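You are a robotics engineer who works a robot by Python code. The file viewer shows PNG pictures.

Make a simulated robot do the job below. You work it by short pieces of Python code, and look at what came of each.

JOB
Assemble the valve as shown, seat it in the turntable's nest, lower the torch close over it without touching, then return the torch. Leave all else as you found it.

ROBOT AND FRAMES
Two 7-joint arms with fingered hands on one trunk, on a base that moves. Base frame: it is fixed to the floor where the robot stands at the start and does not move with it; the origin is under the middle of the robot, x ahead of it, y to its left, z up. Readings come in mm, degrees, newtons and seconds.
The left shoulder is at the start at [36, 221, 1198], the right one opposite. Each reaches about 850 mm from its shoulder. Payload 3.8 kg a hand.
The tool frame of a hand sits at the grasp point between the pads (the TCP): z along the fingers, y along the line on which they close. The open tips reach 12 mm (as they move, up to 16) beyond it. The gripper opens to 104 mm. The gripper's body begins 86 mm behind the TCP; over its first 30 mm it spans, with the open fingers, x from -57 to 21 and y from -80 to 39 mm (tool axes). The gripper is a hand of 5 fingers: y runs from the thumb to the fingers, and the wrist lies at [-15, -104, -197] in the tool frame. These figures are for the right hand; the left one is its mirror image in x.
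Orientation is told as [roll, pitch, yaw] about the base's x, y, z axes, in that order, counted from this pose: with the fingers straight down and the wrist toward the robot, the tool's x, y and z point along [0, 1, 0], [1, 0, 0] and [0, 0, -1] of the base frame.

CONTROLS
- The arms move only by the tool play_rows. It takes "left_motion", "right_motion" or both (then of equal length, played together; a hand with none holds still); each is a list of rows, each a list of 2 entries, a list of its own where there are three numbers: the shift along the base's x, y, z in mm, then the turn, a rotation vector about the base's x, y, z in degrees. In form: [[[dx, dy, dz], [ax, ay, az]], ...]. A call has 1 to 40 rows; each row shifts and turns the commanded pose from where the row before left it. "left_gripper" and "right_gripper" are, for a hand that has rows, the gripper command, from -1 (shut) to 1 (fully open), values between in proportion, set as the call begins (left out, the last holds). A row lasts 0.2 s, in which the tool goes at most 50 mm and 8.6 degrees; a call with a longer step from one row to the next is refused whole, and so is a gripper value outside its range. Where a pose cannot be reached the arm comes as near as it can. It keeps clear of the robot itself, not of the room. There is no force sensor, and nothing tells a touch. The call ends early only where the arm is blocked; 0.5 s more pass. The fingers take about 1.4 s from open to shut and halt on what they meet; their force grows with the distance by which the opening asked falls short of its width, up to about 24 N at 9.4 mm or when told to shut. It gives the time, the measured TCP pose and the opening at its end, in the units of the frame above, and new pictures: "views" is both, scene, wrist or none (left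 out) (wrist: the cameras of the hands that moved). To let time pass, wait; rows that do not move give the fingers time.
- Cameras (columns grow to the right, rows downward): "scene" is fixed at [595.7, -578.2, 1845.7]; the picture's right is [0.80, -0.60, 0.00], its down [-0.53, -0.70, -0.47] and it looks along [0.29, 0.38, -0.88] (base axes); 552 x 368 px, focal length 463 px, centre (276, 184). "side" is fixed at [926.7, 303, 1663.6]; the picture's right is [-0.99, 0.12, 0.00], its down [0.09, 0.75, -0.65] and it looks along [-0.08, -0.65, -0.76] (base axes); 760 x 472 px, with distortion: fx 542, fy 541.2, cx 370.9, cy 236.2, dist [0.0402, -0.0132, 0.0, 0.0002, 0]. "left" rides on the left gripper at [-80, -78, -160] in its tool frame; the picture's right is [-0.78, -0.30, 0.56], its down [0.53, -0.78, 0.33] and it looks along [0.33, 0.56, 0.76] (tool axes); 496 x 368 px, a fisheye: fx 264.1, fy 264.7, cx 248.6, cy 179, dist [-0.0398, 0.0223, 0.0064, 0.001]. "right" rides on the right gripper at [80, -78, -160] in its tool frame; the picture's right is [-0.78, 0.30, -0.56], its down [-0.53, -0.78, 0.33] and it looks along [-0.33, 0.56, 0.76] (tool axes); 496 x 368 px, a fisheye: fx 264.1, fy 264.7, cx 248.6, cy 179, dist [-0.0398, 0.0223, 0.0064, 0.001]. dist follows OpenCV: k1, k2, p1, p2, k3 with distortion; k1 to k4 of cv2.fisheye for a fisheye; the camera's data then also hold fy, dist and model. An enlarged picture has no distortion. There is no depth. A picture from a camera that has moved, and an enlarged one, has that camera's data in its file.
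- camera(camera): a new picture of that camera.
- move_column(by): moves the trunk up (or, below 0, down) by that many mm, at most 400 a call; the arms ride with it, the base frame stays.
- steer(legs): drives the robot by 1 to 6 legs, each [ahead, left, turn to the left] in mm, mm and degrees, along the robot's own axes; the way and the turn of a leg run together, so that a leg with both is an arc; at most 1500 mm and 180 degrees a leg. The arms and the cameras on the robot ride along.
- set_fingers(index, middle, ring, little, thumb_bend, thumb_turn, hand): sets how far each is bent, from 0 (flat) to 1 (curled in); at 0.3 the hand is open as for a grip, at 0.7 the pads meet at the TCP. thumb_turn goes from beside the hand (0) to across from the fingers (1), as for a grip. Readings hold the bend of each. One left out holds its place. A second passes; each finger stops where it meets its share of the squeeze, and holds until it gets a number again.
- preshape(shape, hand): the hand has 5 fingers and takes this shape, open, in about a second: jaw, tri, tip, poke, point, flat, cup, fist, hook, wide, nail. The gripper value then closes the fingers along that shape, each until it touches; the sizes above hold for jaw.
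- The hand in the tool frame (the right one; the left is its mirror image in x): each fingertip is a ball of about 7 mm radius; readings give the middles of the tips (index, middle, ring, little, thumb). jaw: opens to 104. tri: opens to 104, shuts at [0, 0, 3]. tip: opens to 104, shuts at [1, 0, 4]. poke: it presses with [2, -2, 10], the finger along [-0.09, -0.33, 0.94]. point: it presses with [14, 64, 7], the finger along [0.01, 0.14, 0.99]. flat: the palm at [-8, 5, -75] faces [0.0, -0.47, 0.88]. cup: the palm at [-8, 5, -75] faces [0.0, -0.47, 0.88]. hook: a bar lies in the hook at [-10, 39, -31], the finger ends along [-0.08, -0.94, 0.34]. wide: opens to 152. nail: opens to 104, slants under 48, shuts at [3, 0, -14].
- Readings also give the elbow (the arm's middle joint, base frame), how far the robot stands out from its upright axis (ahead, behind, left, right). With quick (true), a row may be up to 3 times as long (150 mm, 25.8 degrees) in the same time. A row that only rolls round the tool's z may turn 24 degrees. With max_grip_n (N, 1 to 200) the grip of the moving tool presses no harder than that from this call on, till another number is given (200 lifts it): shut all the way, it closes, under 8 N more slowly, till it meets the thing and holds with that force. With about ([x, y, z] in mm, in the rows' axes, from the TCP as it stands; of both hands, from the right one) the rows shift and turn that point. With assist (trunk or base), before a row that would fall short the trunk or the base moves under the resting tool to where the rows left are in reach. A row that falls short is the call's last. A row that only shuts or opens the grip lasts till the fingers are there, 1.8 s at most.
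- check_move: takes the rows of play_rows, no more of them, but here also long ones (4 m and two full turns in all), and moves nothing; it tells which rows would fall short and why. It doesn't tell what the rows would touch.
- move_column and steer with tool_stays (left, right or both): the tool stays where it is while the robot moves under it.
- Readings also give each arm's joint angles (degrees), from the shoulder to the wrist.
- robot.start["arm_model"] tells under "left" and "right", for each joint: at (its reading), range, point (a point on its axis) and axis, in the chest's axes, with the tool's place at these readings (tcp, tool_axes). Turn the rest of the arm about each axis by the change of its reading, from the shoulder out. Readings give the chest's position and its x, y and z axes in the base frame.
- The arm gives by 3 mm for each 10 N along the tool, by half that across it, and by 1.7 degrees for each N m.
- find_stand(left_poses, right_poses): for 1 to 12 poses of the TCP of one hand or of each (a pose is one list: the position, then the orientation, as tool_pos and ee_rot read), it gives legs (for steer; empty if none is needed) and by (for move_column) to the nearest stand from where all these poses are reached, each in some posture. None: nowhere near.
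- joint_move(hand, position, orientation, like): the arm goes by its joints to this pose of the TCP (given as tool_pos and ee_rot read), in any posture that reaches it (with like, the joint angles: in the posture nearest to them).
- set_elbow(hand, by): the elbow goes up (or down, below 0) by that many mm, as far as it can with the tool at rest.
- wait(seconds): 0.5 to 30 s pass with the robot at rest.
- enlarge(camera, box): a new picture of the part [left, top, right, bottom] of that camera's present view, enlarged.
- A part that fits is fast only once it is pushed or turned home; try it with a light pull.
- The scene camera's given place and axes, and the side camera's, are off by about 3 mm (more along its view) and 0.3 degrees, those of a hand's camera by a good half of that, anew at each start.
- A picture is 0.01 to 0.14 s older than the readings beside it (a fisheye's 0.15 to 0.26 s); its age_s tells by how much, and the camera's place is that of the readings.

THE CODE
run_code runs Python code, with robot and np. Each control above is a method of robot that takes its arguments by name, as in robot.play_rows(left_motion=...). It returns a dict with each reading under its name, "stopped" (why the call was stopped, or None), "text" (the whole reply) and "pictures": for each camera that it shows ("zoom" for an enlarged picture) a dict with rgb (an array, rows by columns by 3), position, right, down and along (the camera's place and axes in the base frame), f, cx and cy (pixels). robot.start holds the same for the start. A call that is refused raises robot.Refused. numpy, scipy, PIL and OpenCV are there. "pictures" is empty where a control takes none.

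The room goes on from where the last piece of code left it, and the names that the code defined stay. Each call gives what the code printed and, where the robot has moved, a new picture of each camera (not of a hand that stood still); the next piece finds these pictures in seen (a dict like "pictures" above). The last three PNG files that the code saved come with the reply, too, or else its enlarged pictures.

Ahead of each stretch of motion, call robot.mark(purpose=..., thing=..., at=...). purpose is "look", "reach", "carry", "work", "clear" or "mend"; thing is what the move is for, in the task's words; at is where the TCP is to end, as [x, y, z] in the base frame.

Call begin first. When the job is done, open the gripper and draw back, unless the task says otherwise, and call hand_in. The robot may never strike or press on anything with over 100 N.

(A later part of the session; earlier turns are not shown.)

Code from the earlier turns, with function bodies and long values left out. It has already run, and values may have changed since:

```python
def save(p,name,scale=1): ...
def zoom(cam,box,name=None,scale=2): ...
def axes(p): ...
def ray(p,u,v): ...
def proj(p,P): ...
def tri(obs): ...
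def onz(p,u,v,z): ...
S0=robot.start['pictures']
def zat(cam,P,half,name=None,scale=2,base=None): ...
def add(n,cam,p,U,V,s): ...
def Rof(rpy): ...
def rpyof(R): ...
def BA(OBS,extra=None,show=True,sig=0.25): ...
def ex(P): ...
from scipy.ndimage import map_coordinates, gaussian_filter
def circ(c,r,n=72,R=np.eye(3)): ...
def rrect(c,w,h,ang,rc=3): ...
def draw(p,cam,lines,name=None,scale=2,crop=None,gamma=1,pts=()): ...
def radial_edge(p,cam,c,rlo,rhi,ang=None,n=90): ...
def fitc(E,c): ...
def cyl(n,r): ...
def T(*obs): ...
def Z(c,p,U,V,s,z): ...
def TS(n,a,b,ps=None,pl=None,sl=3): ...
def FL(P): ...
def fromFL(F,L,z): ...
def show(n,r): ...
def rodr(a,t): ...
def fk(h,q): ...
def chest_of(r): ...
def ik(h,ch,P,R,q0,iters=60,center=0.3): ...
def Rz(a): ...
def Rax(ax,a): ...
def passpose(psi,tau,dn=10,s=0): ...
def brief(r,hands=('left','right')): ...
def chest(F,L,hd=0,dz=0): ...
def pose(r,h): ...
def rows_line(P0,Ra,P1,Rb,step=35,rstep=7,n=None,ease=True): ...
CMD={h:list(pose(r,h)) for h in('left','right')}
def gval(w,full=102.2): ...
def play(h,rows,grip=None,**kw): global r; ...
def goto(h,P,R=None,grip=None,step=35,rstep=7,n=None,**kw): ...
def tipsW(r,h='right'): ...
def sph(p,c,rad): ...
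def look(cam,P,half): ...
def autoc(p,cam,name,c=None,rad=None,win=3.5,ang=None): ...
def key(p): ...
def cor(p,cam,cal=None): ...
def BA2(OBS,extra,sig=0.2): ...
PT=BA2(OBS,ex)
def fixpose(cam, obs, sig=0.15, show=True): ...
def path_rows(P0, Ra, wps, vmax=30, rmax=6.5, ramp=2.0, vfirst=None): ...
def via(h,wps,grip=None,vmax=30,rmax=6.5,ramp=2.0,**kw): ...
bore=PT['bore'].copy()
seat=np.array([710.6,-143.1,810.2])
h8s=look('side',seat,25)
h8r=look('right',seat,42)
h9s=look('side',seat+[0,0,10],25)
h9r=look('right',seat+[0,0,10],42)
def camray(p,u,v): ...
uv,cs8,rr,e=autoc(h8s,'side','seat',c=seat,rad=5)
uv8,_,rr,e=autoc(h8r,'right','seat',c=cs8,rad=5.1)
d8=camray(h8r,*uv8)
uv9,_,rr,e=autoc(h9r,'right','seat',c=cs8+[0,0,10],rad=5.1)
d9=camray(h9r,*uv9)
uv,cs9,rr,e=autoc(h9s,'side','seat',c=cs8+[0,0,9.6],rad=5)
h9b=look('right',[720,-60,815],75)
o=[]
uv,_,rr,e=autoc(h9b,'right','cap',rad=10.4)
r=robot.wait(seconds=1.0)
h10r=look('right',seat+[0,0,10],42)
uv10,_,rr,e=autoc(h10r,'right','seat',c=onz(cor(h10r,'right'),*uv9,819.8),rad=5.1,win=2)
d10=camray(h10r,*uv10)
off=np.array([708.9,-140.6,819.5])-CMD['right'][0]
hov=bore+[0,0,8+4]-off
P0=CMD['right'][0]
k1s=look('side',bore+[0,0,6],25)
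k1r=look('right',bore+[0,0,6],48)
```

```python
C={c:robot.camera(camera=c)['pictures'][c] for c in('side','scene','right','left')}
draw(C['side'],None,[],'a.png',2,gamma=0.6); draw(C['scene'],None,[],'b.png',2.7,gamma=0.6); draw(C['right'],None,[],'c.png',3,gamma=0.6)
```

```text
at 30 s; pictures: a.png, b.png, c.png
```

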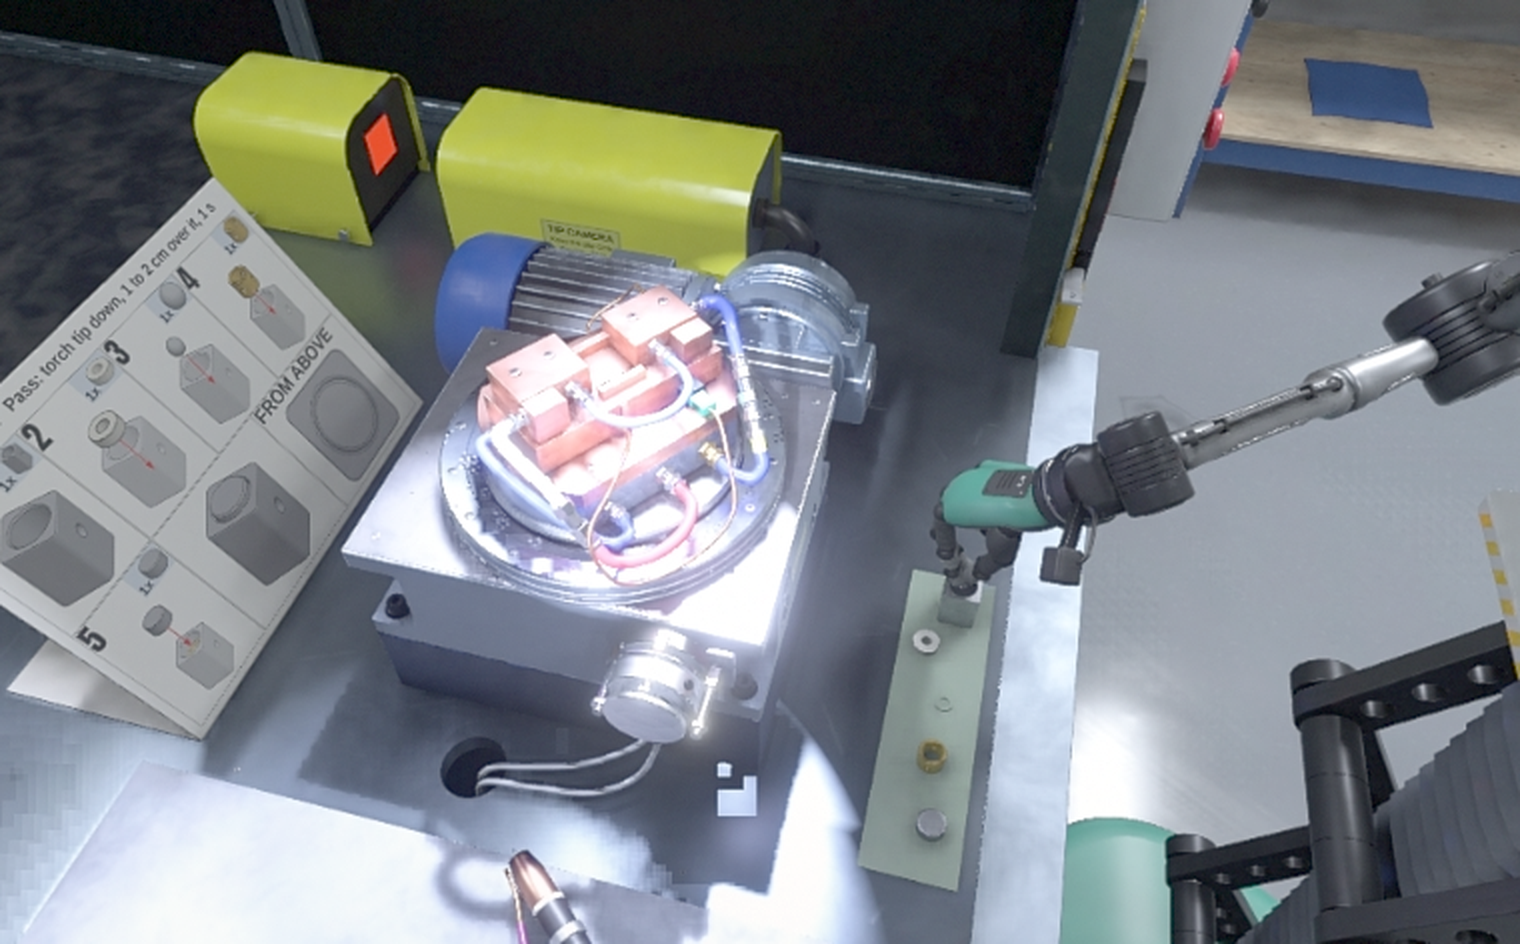

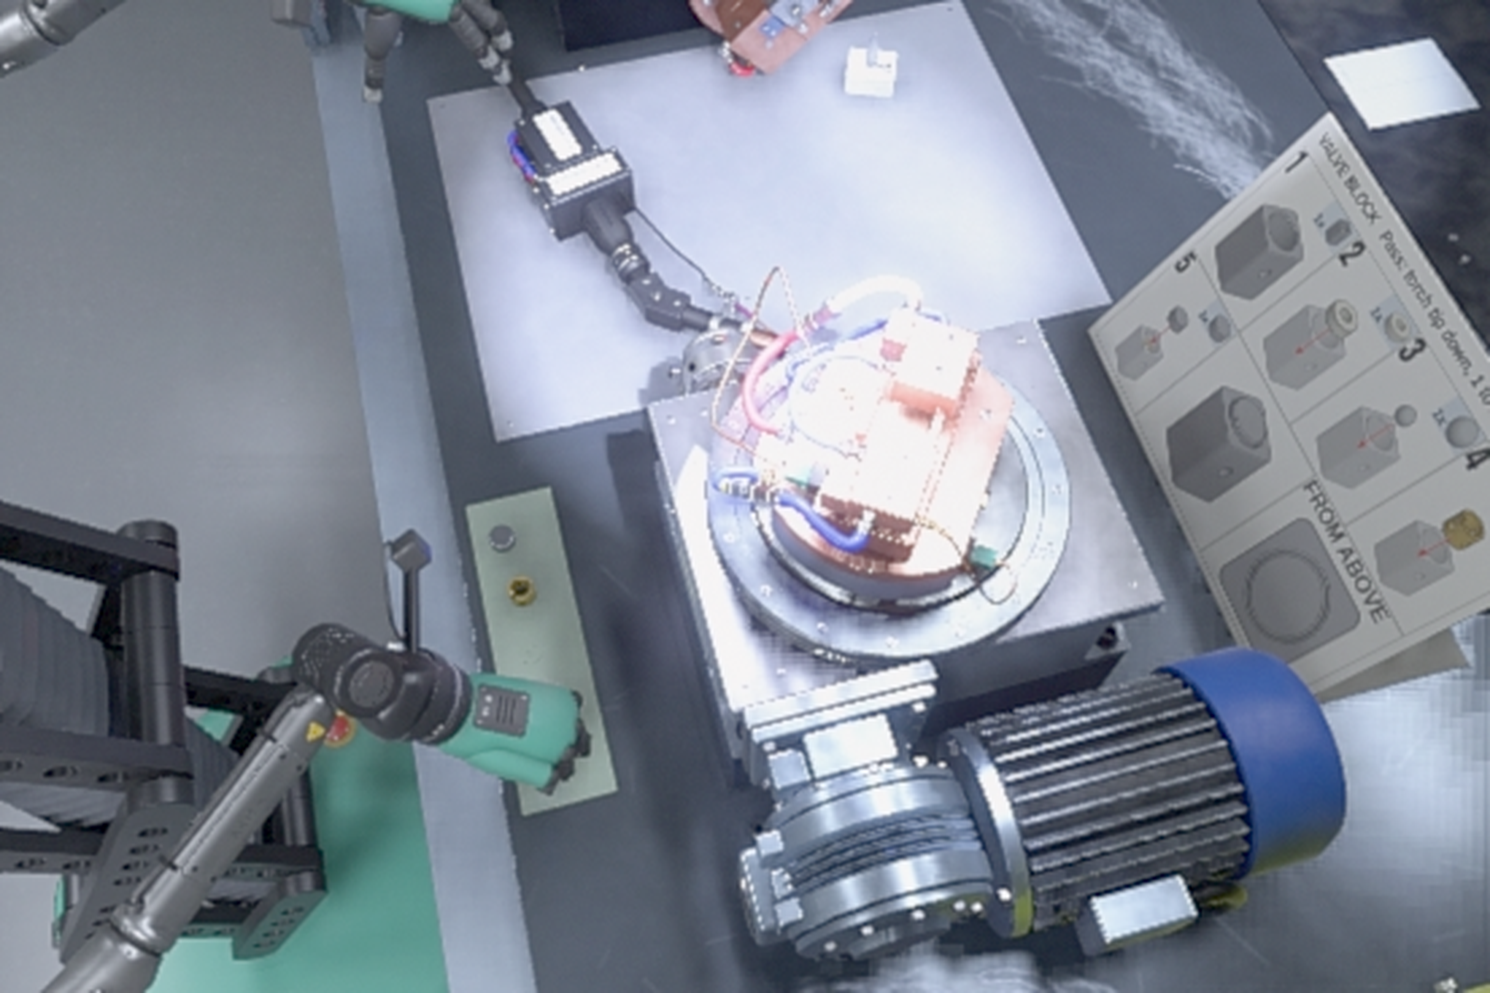

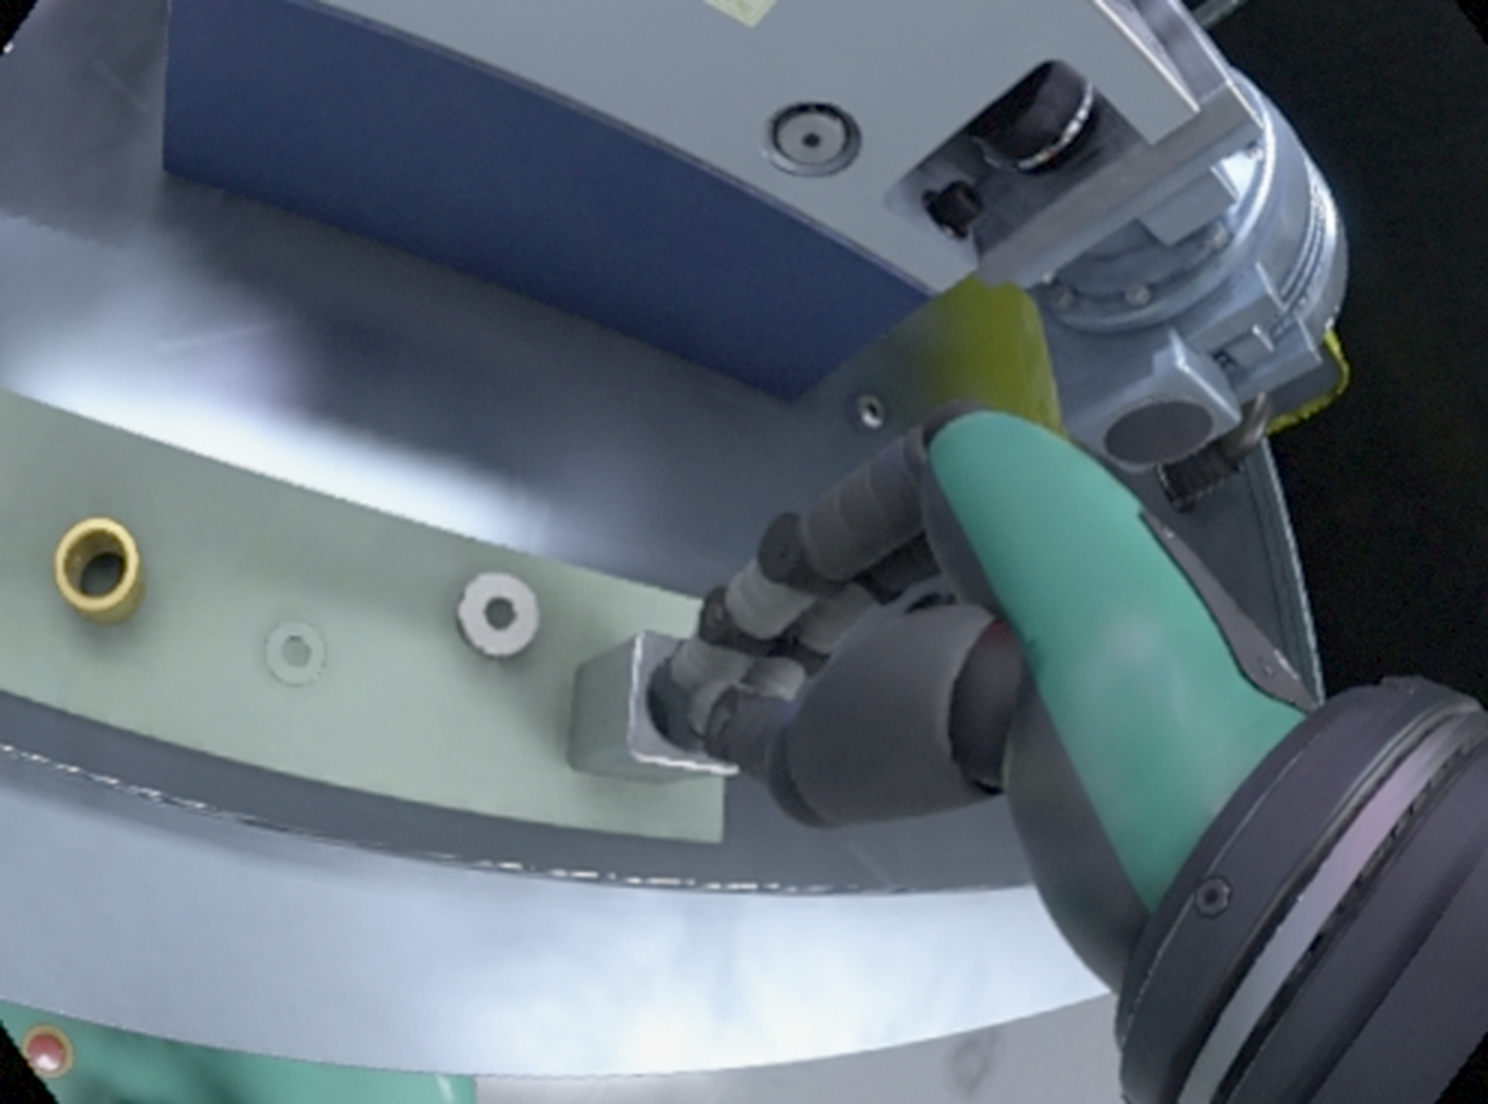

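```python
q1=zoom('side',[425,295,505,345],'a.png',2); q2=zoom('right',[130,170,205,245],'b.png',2.5)
draw(C['left'],None,[],'c.png',3,gamma=0.6)
```

```text
at 30 s; pictures: a.png, b.png, c.png
```

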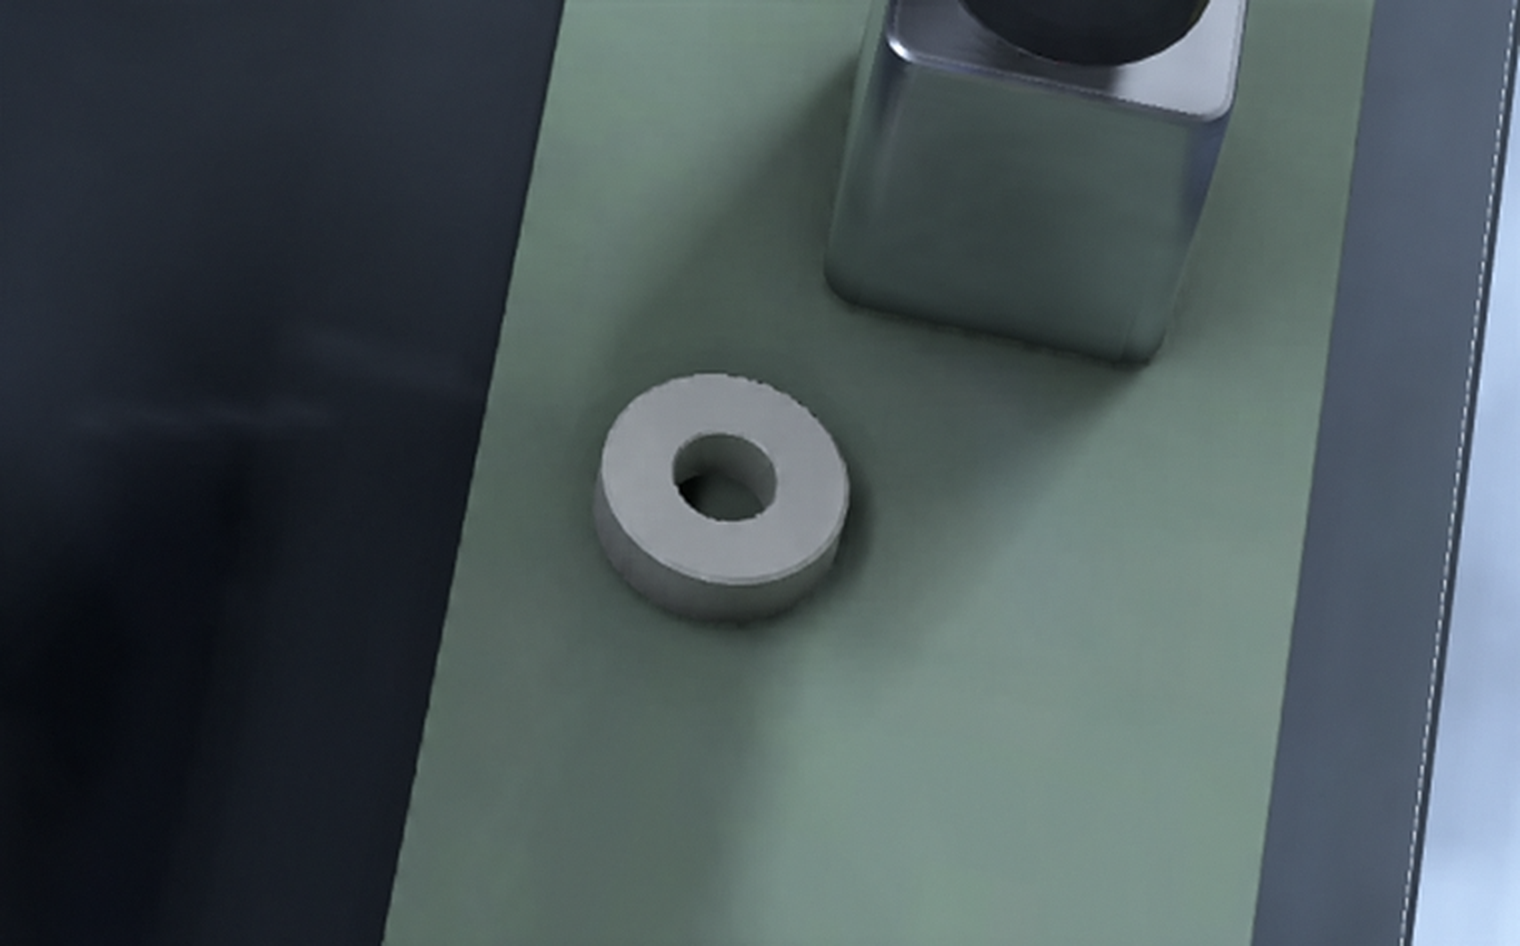

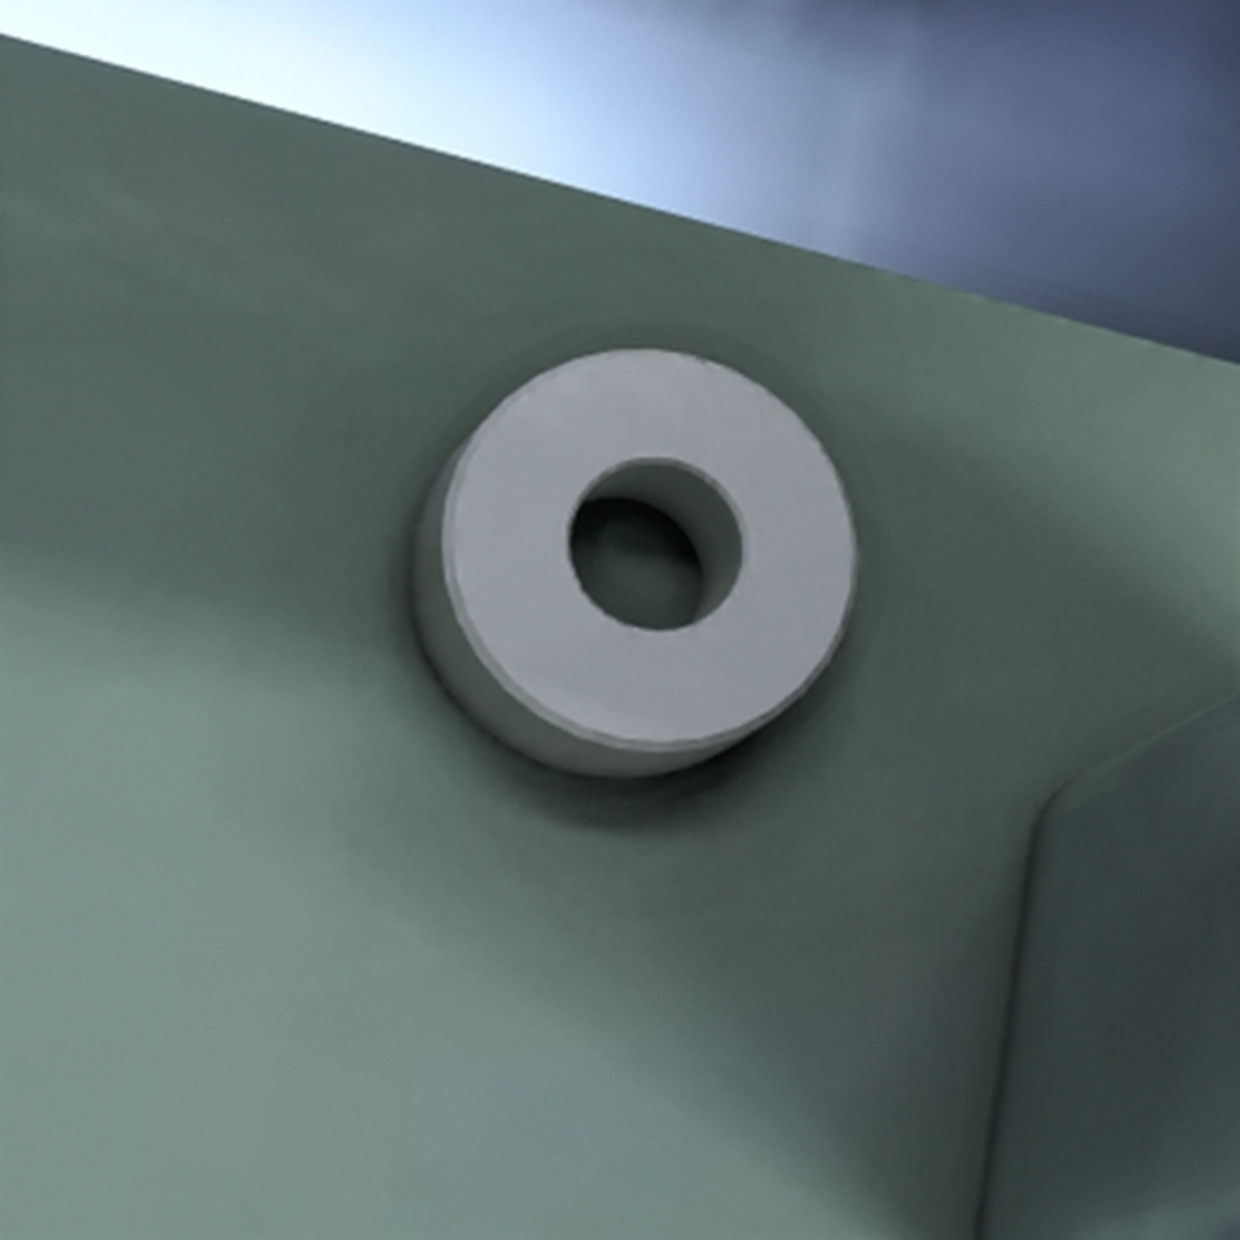

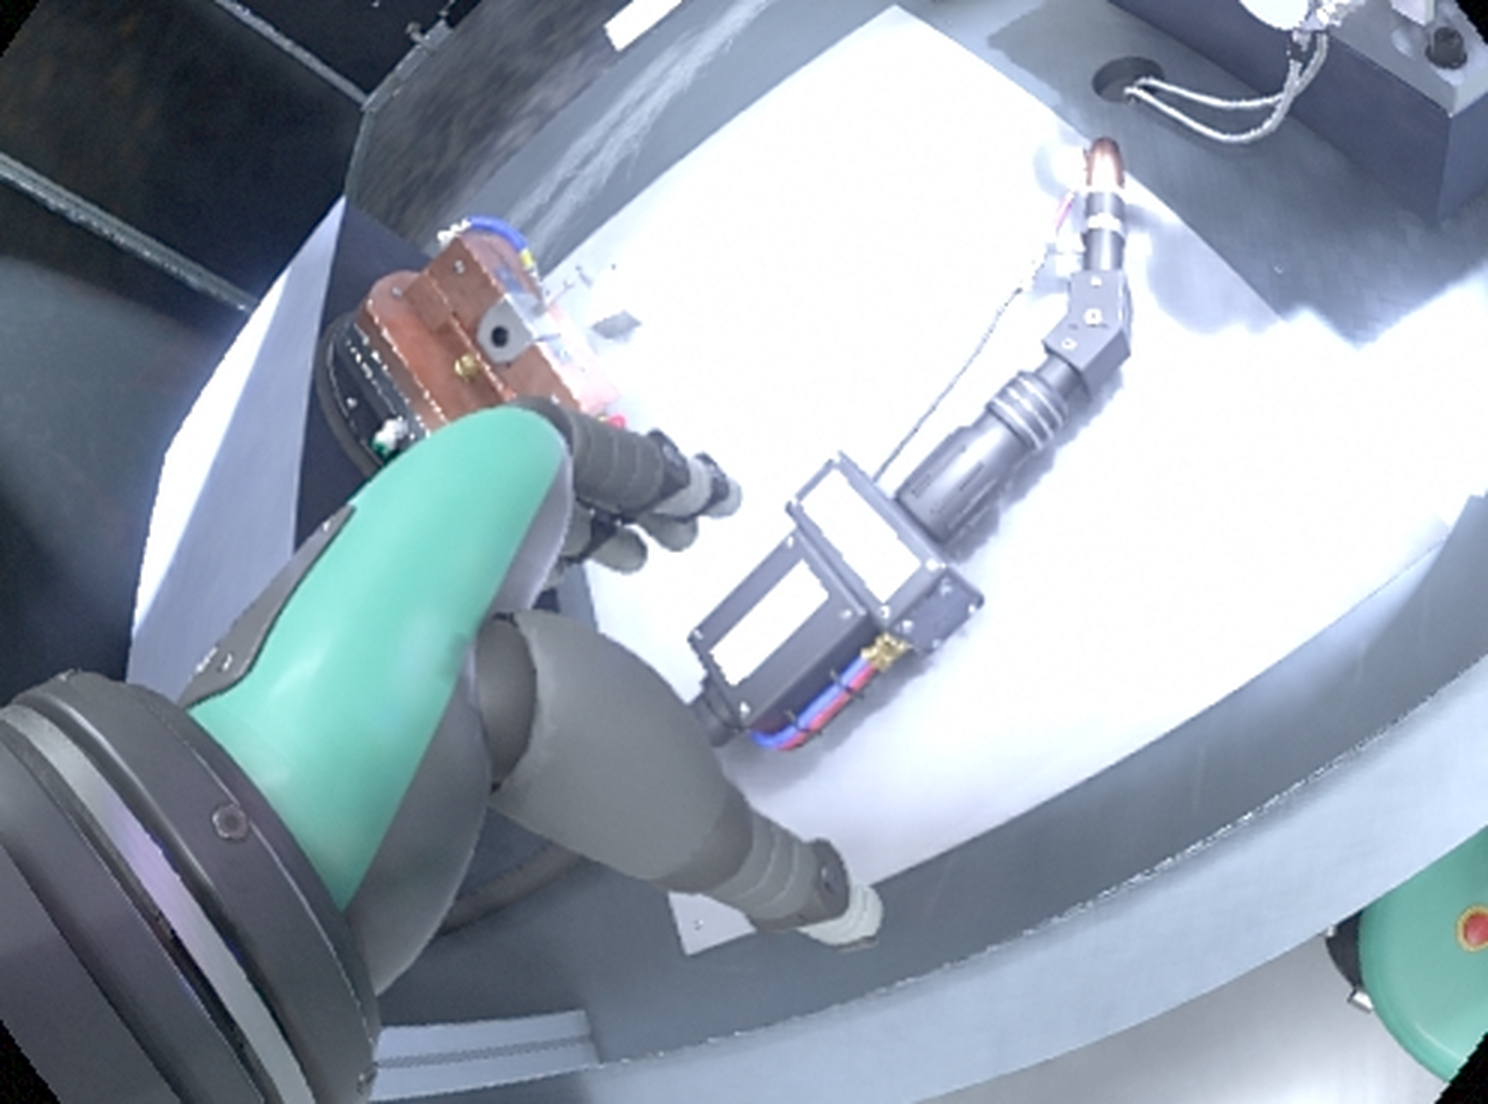

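```python
def diffim(a,b):
    a=gaussian_filter(a.astype(float),(0.7,0.7,0)); b=gaussian_filter(b.astype(float),(0.7,0.7,0))
    return np.clip(128+4*(a-b),0,255).astype(np.uint8)
print(seen.keys(), r['pictures'].keys())
d1=diffim(C['side']['rgb'],S0['side']['rgb']); d2=diffim(C['scene']['rgb'],S0['scene']['rgb'])
save(d1,'a.png',2); save(d2,'b.png',2.7)
f1=zoom('scene',[0,180,240,368],None); draw(f1,None,[],'c.png',2.7,gamma=0.6)
```

```text
dict_keys(['scene', 'right', 'left', 'side']) dict_keys([])
at 30 s; pictures: a.png, b.png, c.png
```

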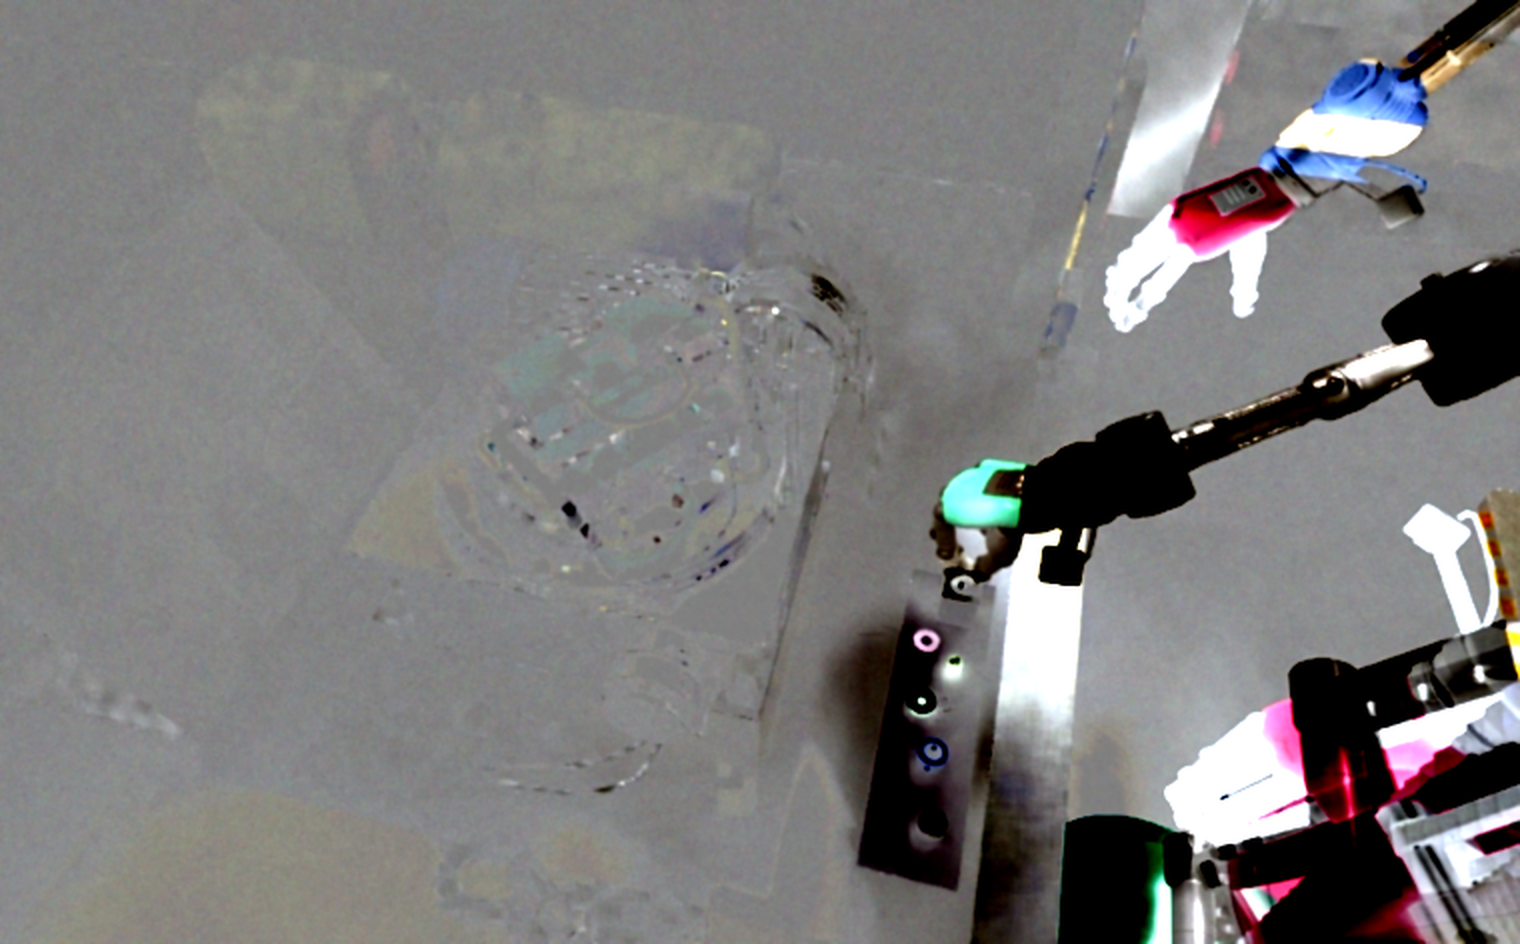

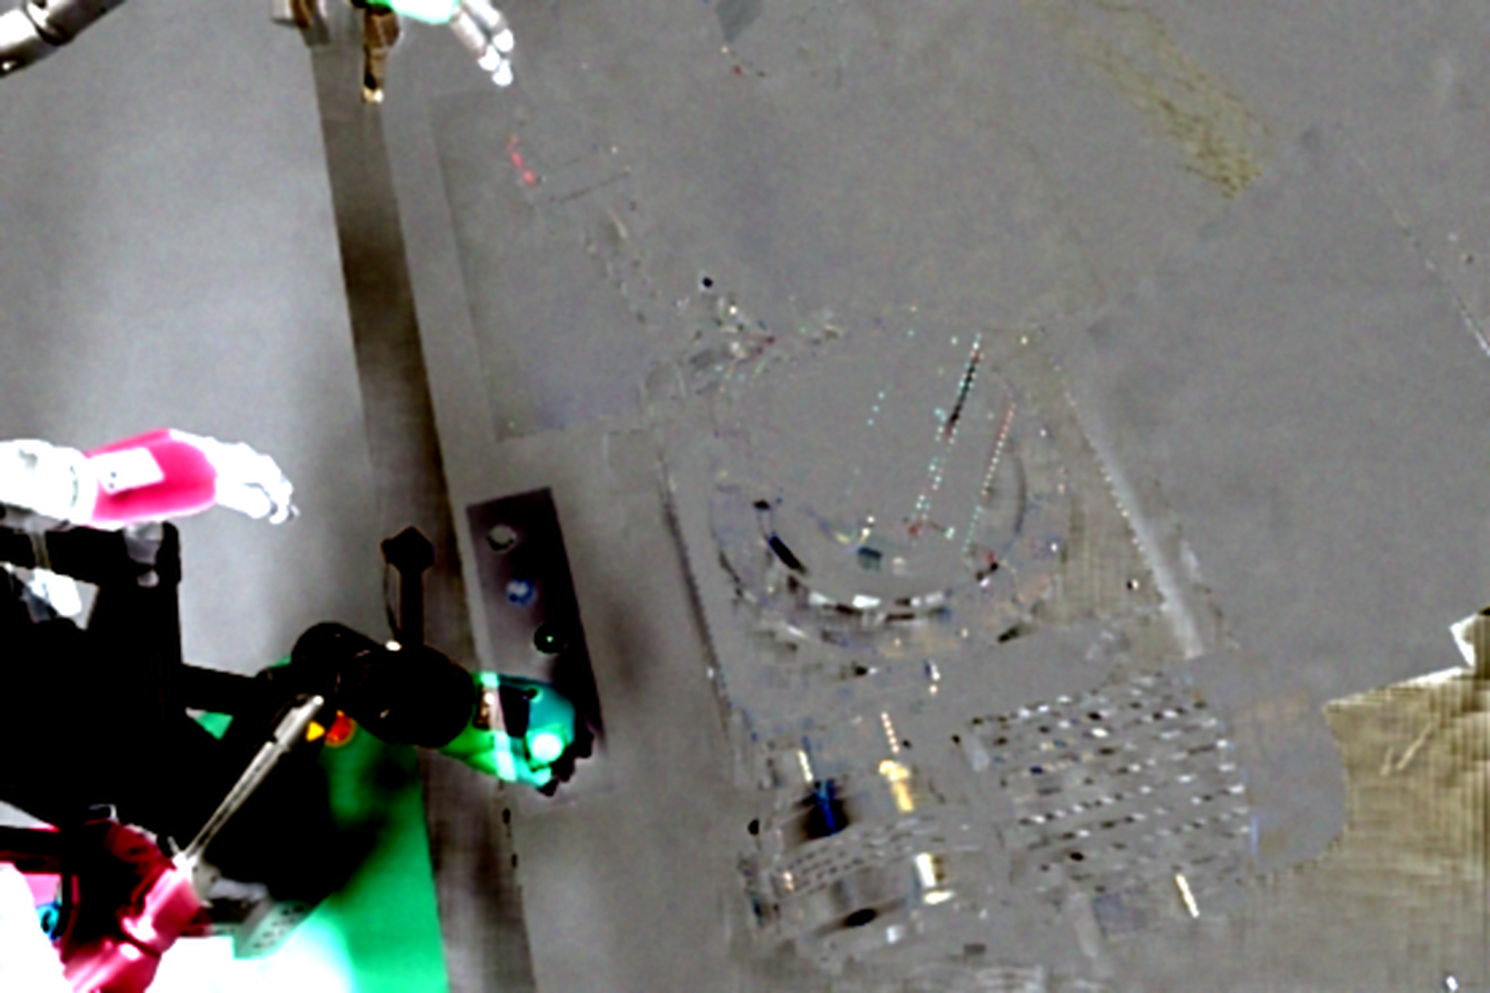

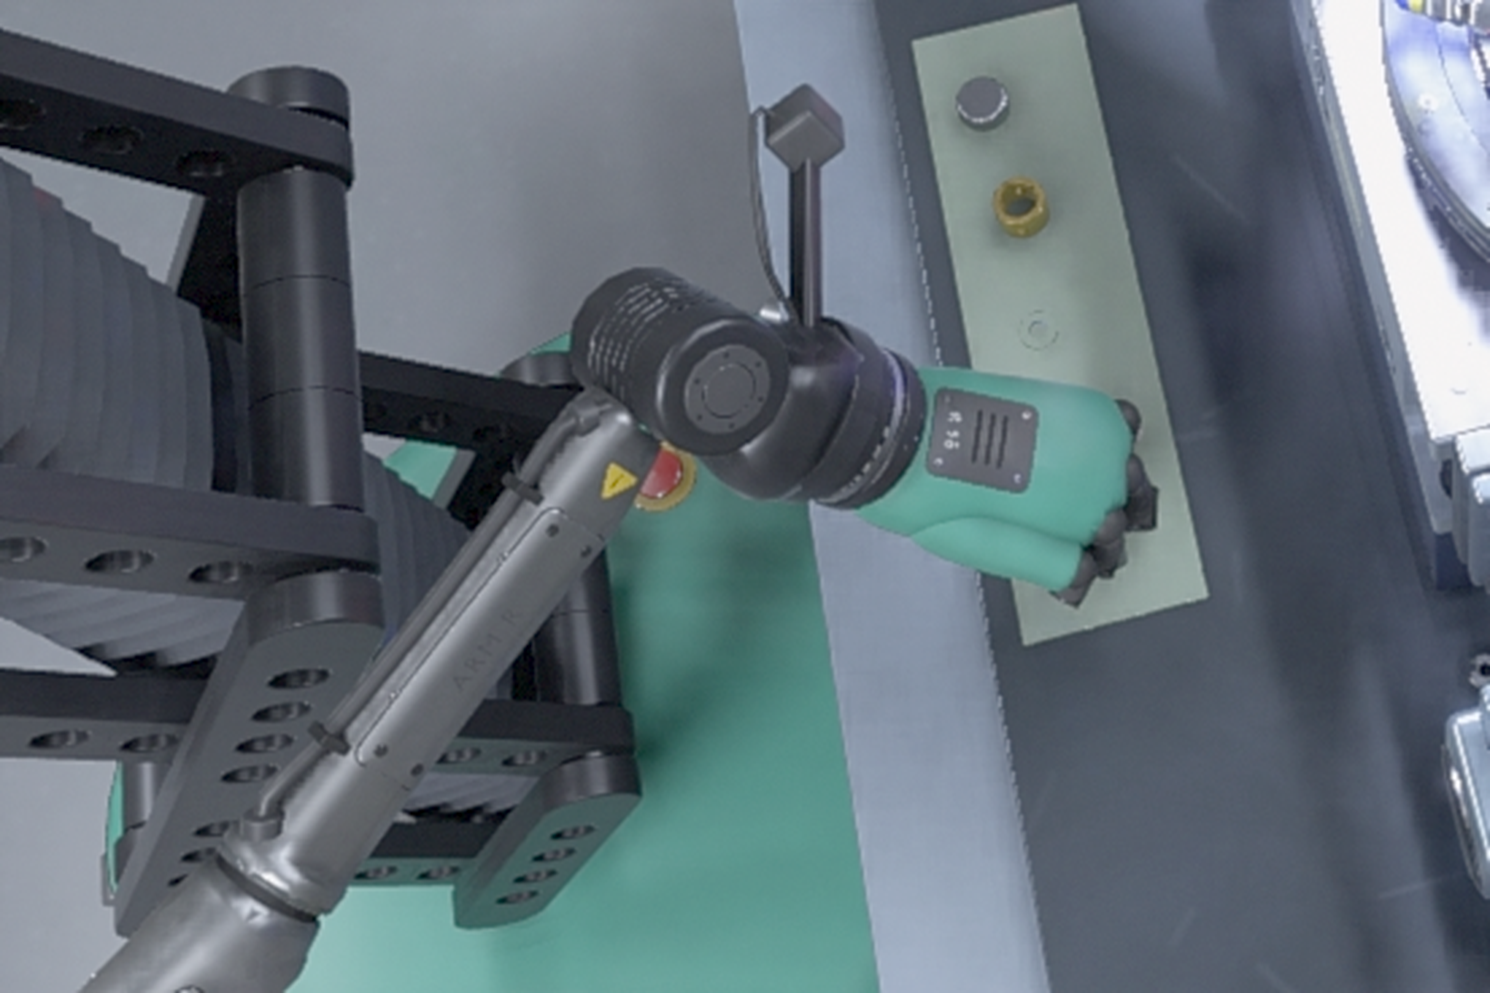

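```python
g1=zoom('side',[470,230,650,345]); g2=zoom('side',[470,335,690,472]); g3=zoom('right',[0,200,330,368])
draw(g1,None,[],'a.png',2,gamma=0.7); draw(g2,None,[],'b.png',2,gamma=0.6); draw(g3,None,[],'c.png',2.8,gamma=0.7)
print(g1.get('age_s'))
```

```text
0.032
at 30 s; pictures: a.png, b.png, c.png
```

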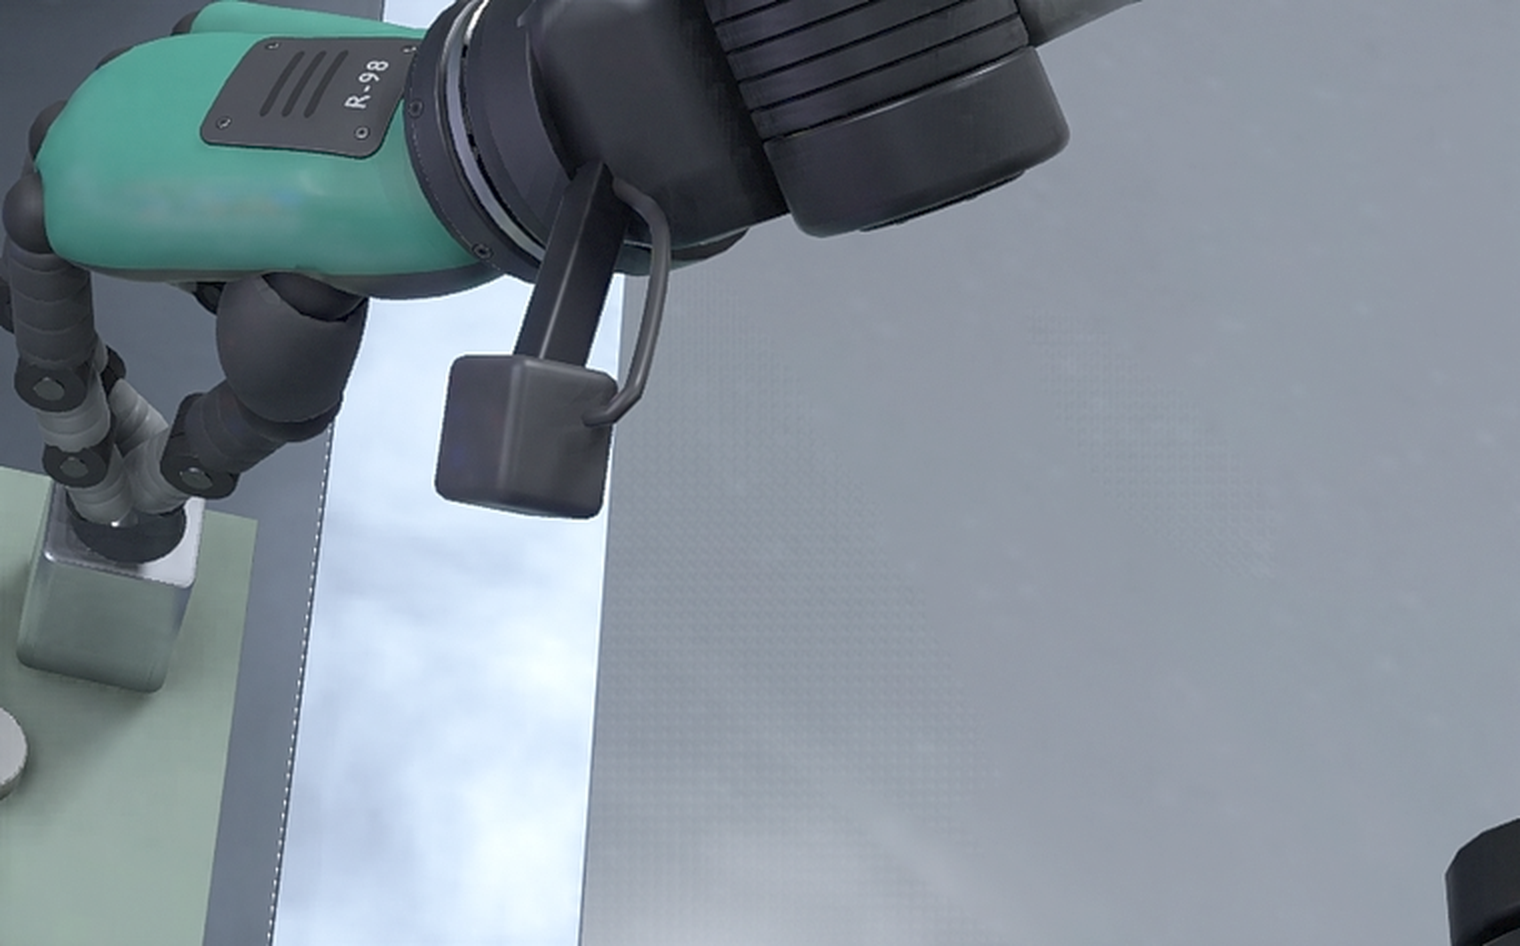

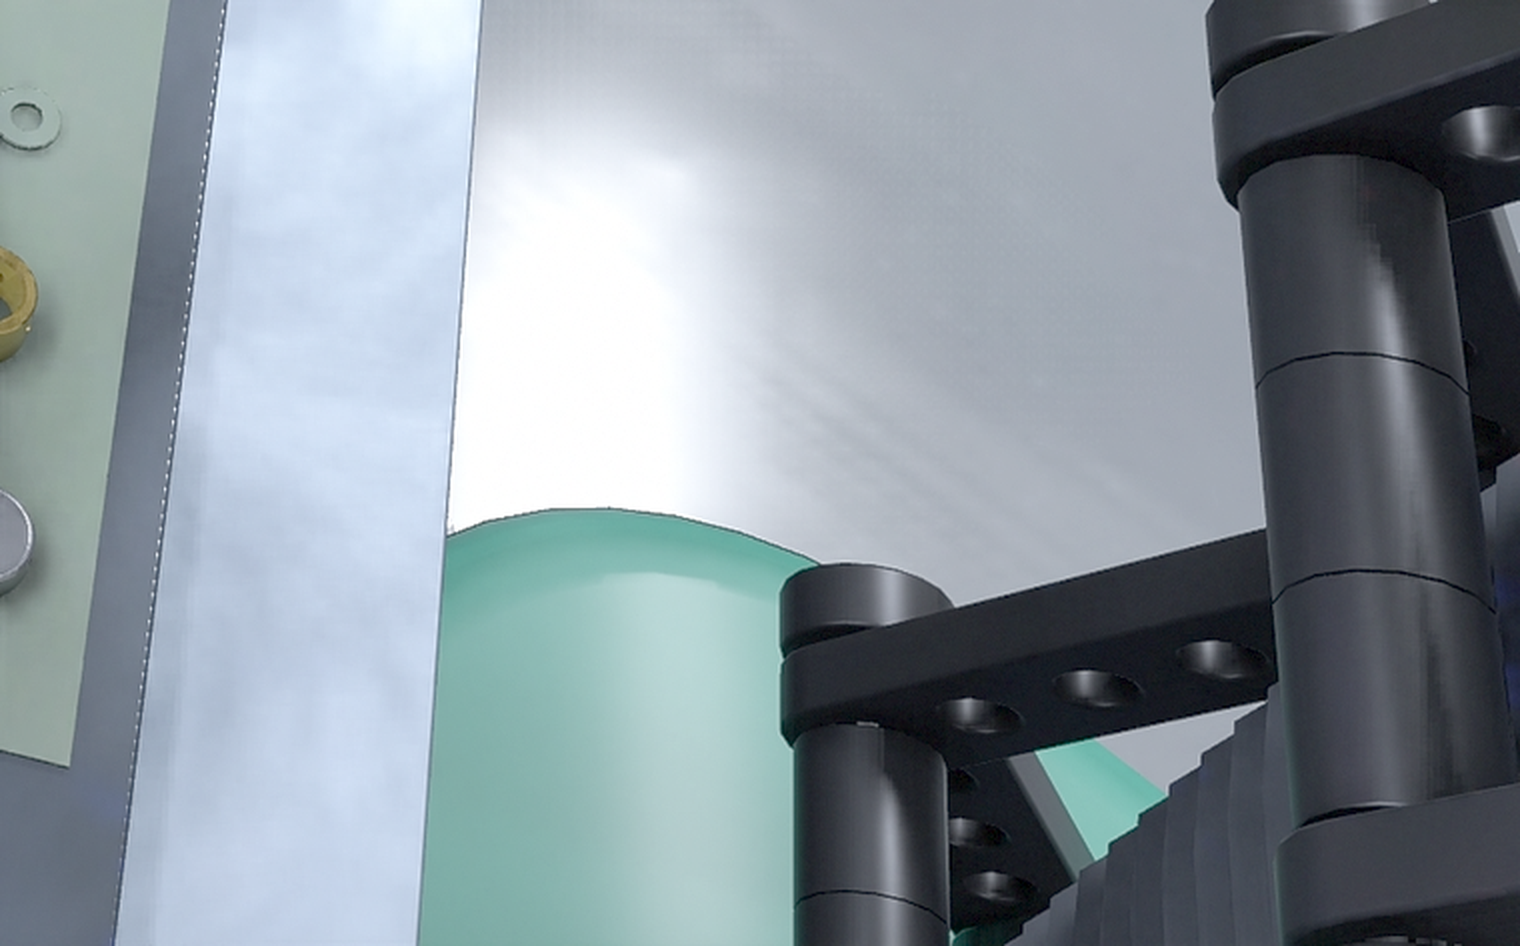

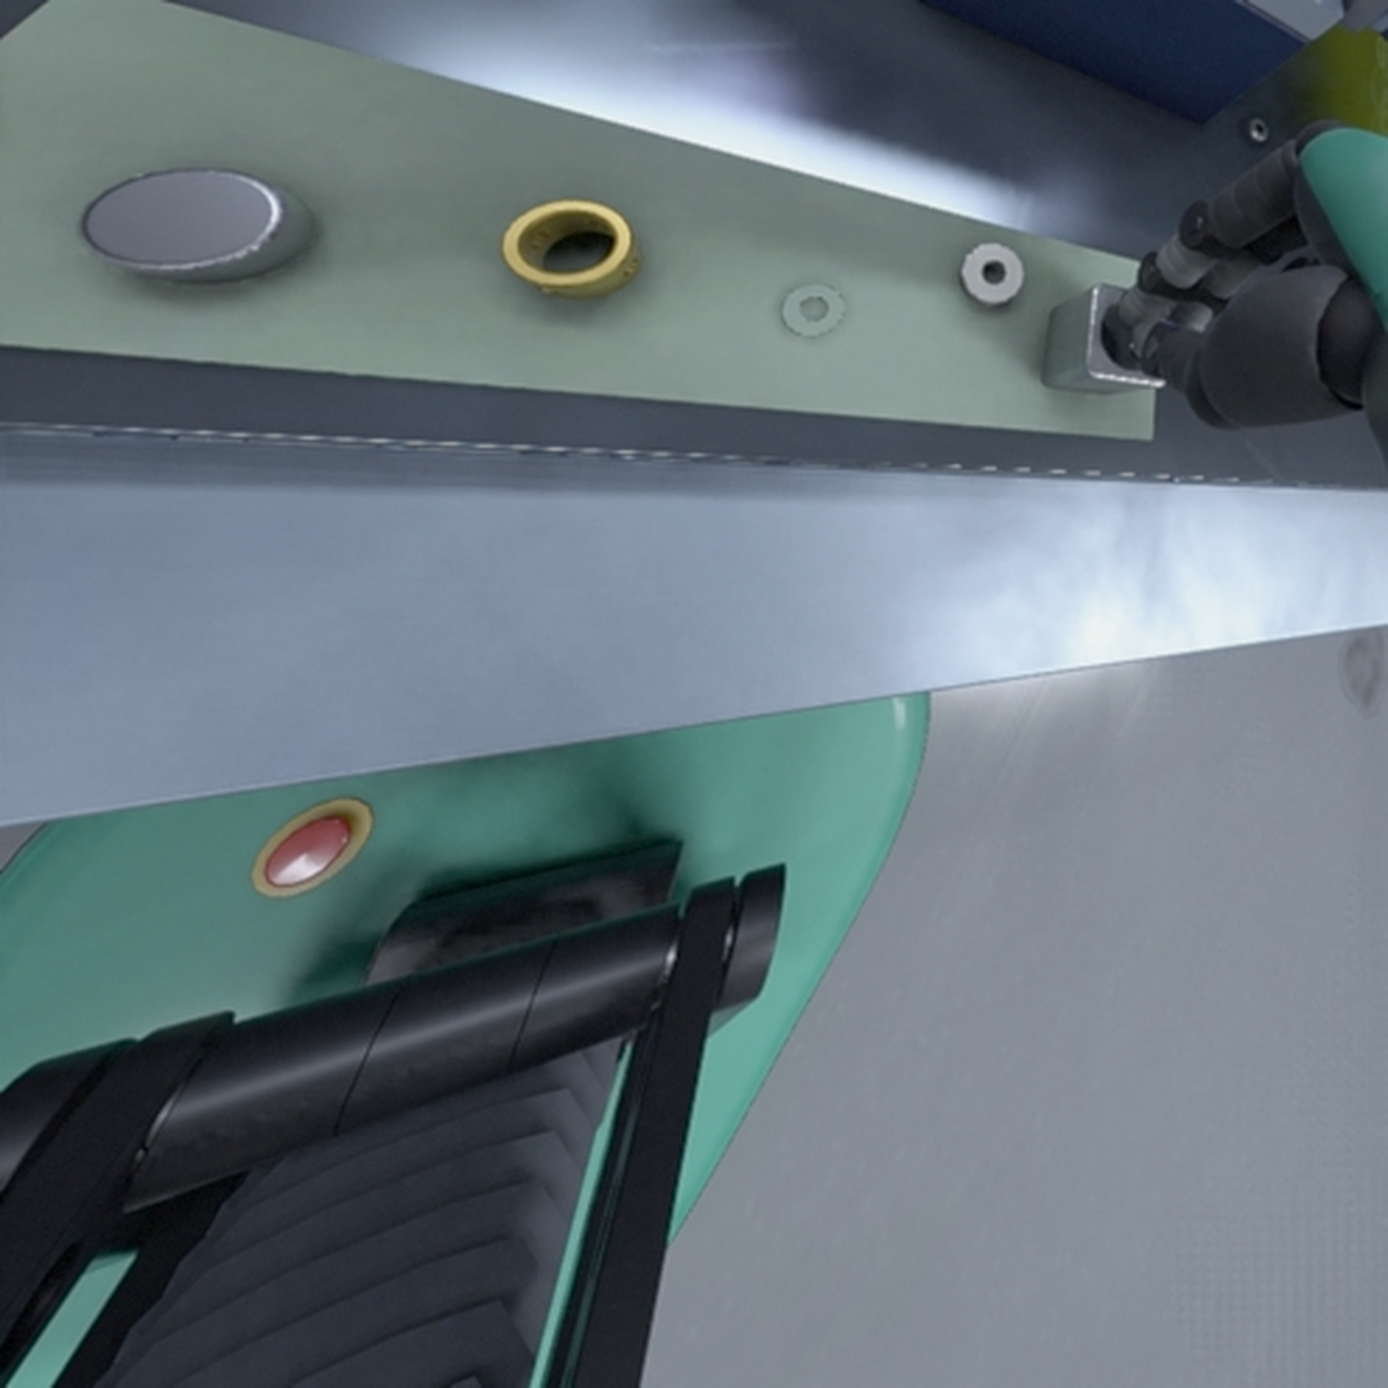

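```python
from scipy.ndimage import label, find_objects, maximum_filter
def snap(): return {c:robot.camera(camera=c)['pictures'][c] for c in('side','scene','right','left')}
def changes(A,B,thr=9):
    for c in A:
        a=A[c]['rgb'].astype(float); b=B[c]['rgb'].astype(float); d=np.abs(gaussian_filter(a-b,(0.9,0.9,0))-gaussian_filter(a-b,(6,6,0))).max(2)
        pk=np.argwhere((d==maximum_filter(d,9))&(d>thr)); pk=sorted(pk.tolist(),key=lambda t:-d[t[0],t[1]])[:6]
        print('  ',c,[(t[1],t[0],round(d[t[0],t[1]])) for t in pk])
SEQ=[snap()]
changes(C,SEQ[0])
for i in range(4):
    r=robot.wait(seconds=0.5); SEQ.append(snap()); print(r['clock']); changes(SEQ[-2],SEQ[-1])
```

```text
side []
   scene []
   right []
   left [(328, 112, 24), (322, 121, 23), (316, 128, 22), (379, 81, 21), (365, 106, 21), (197, 105, 21)]
30.8
   side [(523, 234, 37), (491, 266, 29), (622, 221, 17), (360, 137, 16), (311, 391, 15), (635, 216, 13)]
   scene [(210, 288, 24), (204, 293, 20), (144, 241, 17), (119, 2, 17), (180, 259, 14), (69, 319, 14)]
   right [(197, 291, 50), (238, 295, 45), (443, 107, 43), (416, 48, 41), (258, 295, 40), (225, 293, 34)]
   left [(134, 141, 32), (451, 0, 31), (314, 196, 27), (202, 139, 21), (296, 219, 20), (316, 186, 19)]
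31.3
   side [(623, 221, 16), (704, 188, 13), (540, 266, 12), (667, 190, 11), (698, 191, 11)]
   scene [(119, 2, 13), (145, 241, 13)]
   right [(153, 203, 32), (197, 291, 29), (257, 295, 27), (238, 295, 26), (416, 48, 22), (357, 41, 22)]
   left [(134, 142, 38), (268, 188, 34), (249, 236, 27), (81, 3, 23), (52, 164, 21), (169, 130, 21)]
31.8
   side [(360, 137, 17), (623, 221, 16), (311, 391, 15), (704, 188, 13), (305, 393, 12), (363, 144, 12)]
   scene [(119, 2, 15), (180, 259, 11), (143, 240, 10), (129, 236, 10)]
   right [(198, 291, 31), (416, 48, 29), (153, 203, 29), (439, 62, 27), (361, 36, 19), (212, 220, 17)]
   left [(170, 131, 42), (249, 225, 24), (81, 3, 19), (296, 219, 18), (446, 7, 18), (314, 195, 16)]
32.3
   side []
   scene [(148, 12, 13), (143, 240, 13), (122, 233, 9)]
   right [(439, 62, 35), (358, 41, 24), (3, 15, 23), (14, 353, 22), (186, 291, 21), (220, 253, 19)]
   left [(374, 81, 33), (170, 131, 32), (116, 133, 32), (290, 218, 31), (239, 222, 28), (249, 225, 23)]
at 32 s; pictures: scene, side
```

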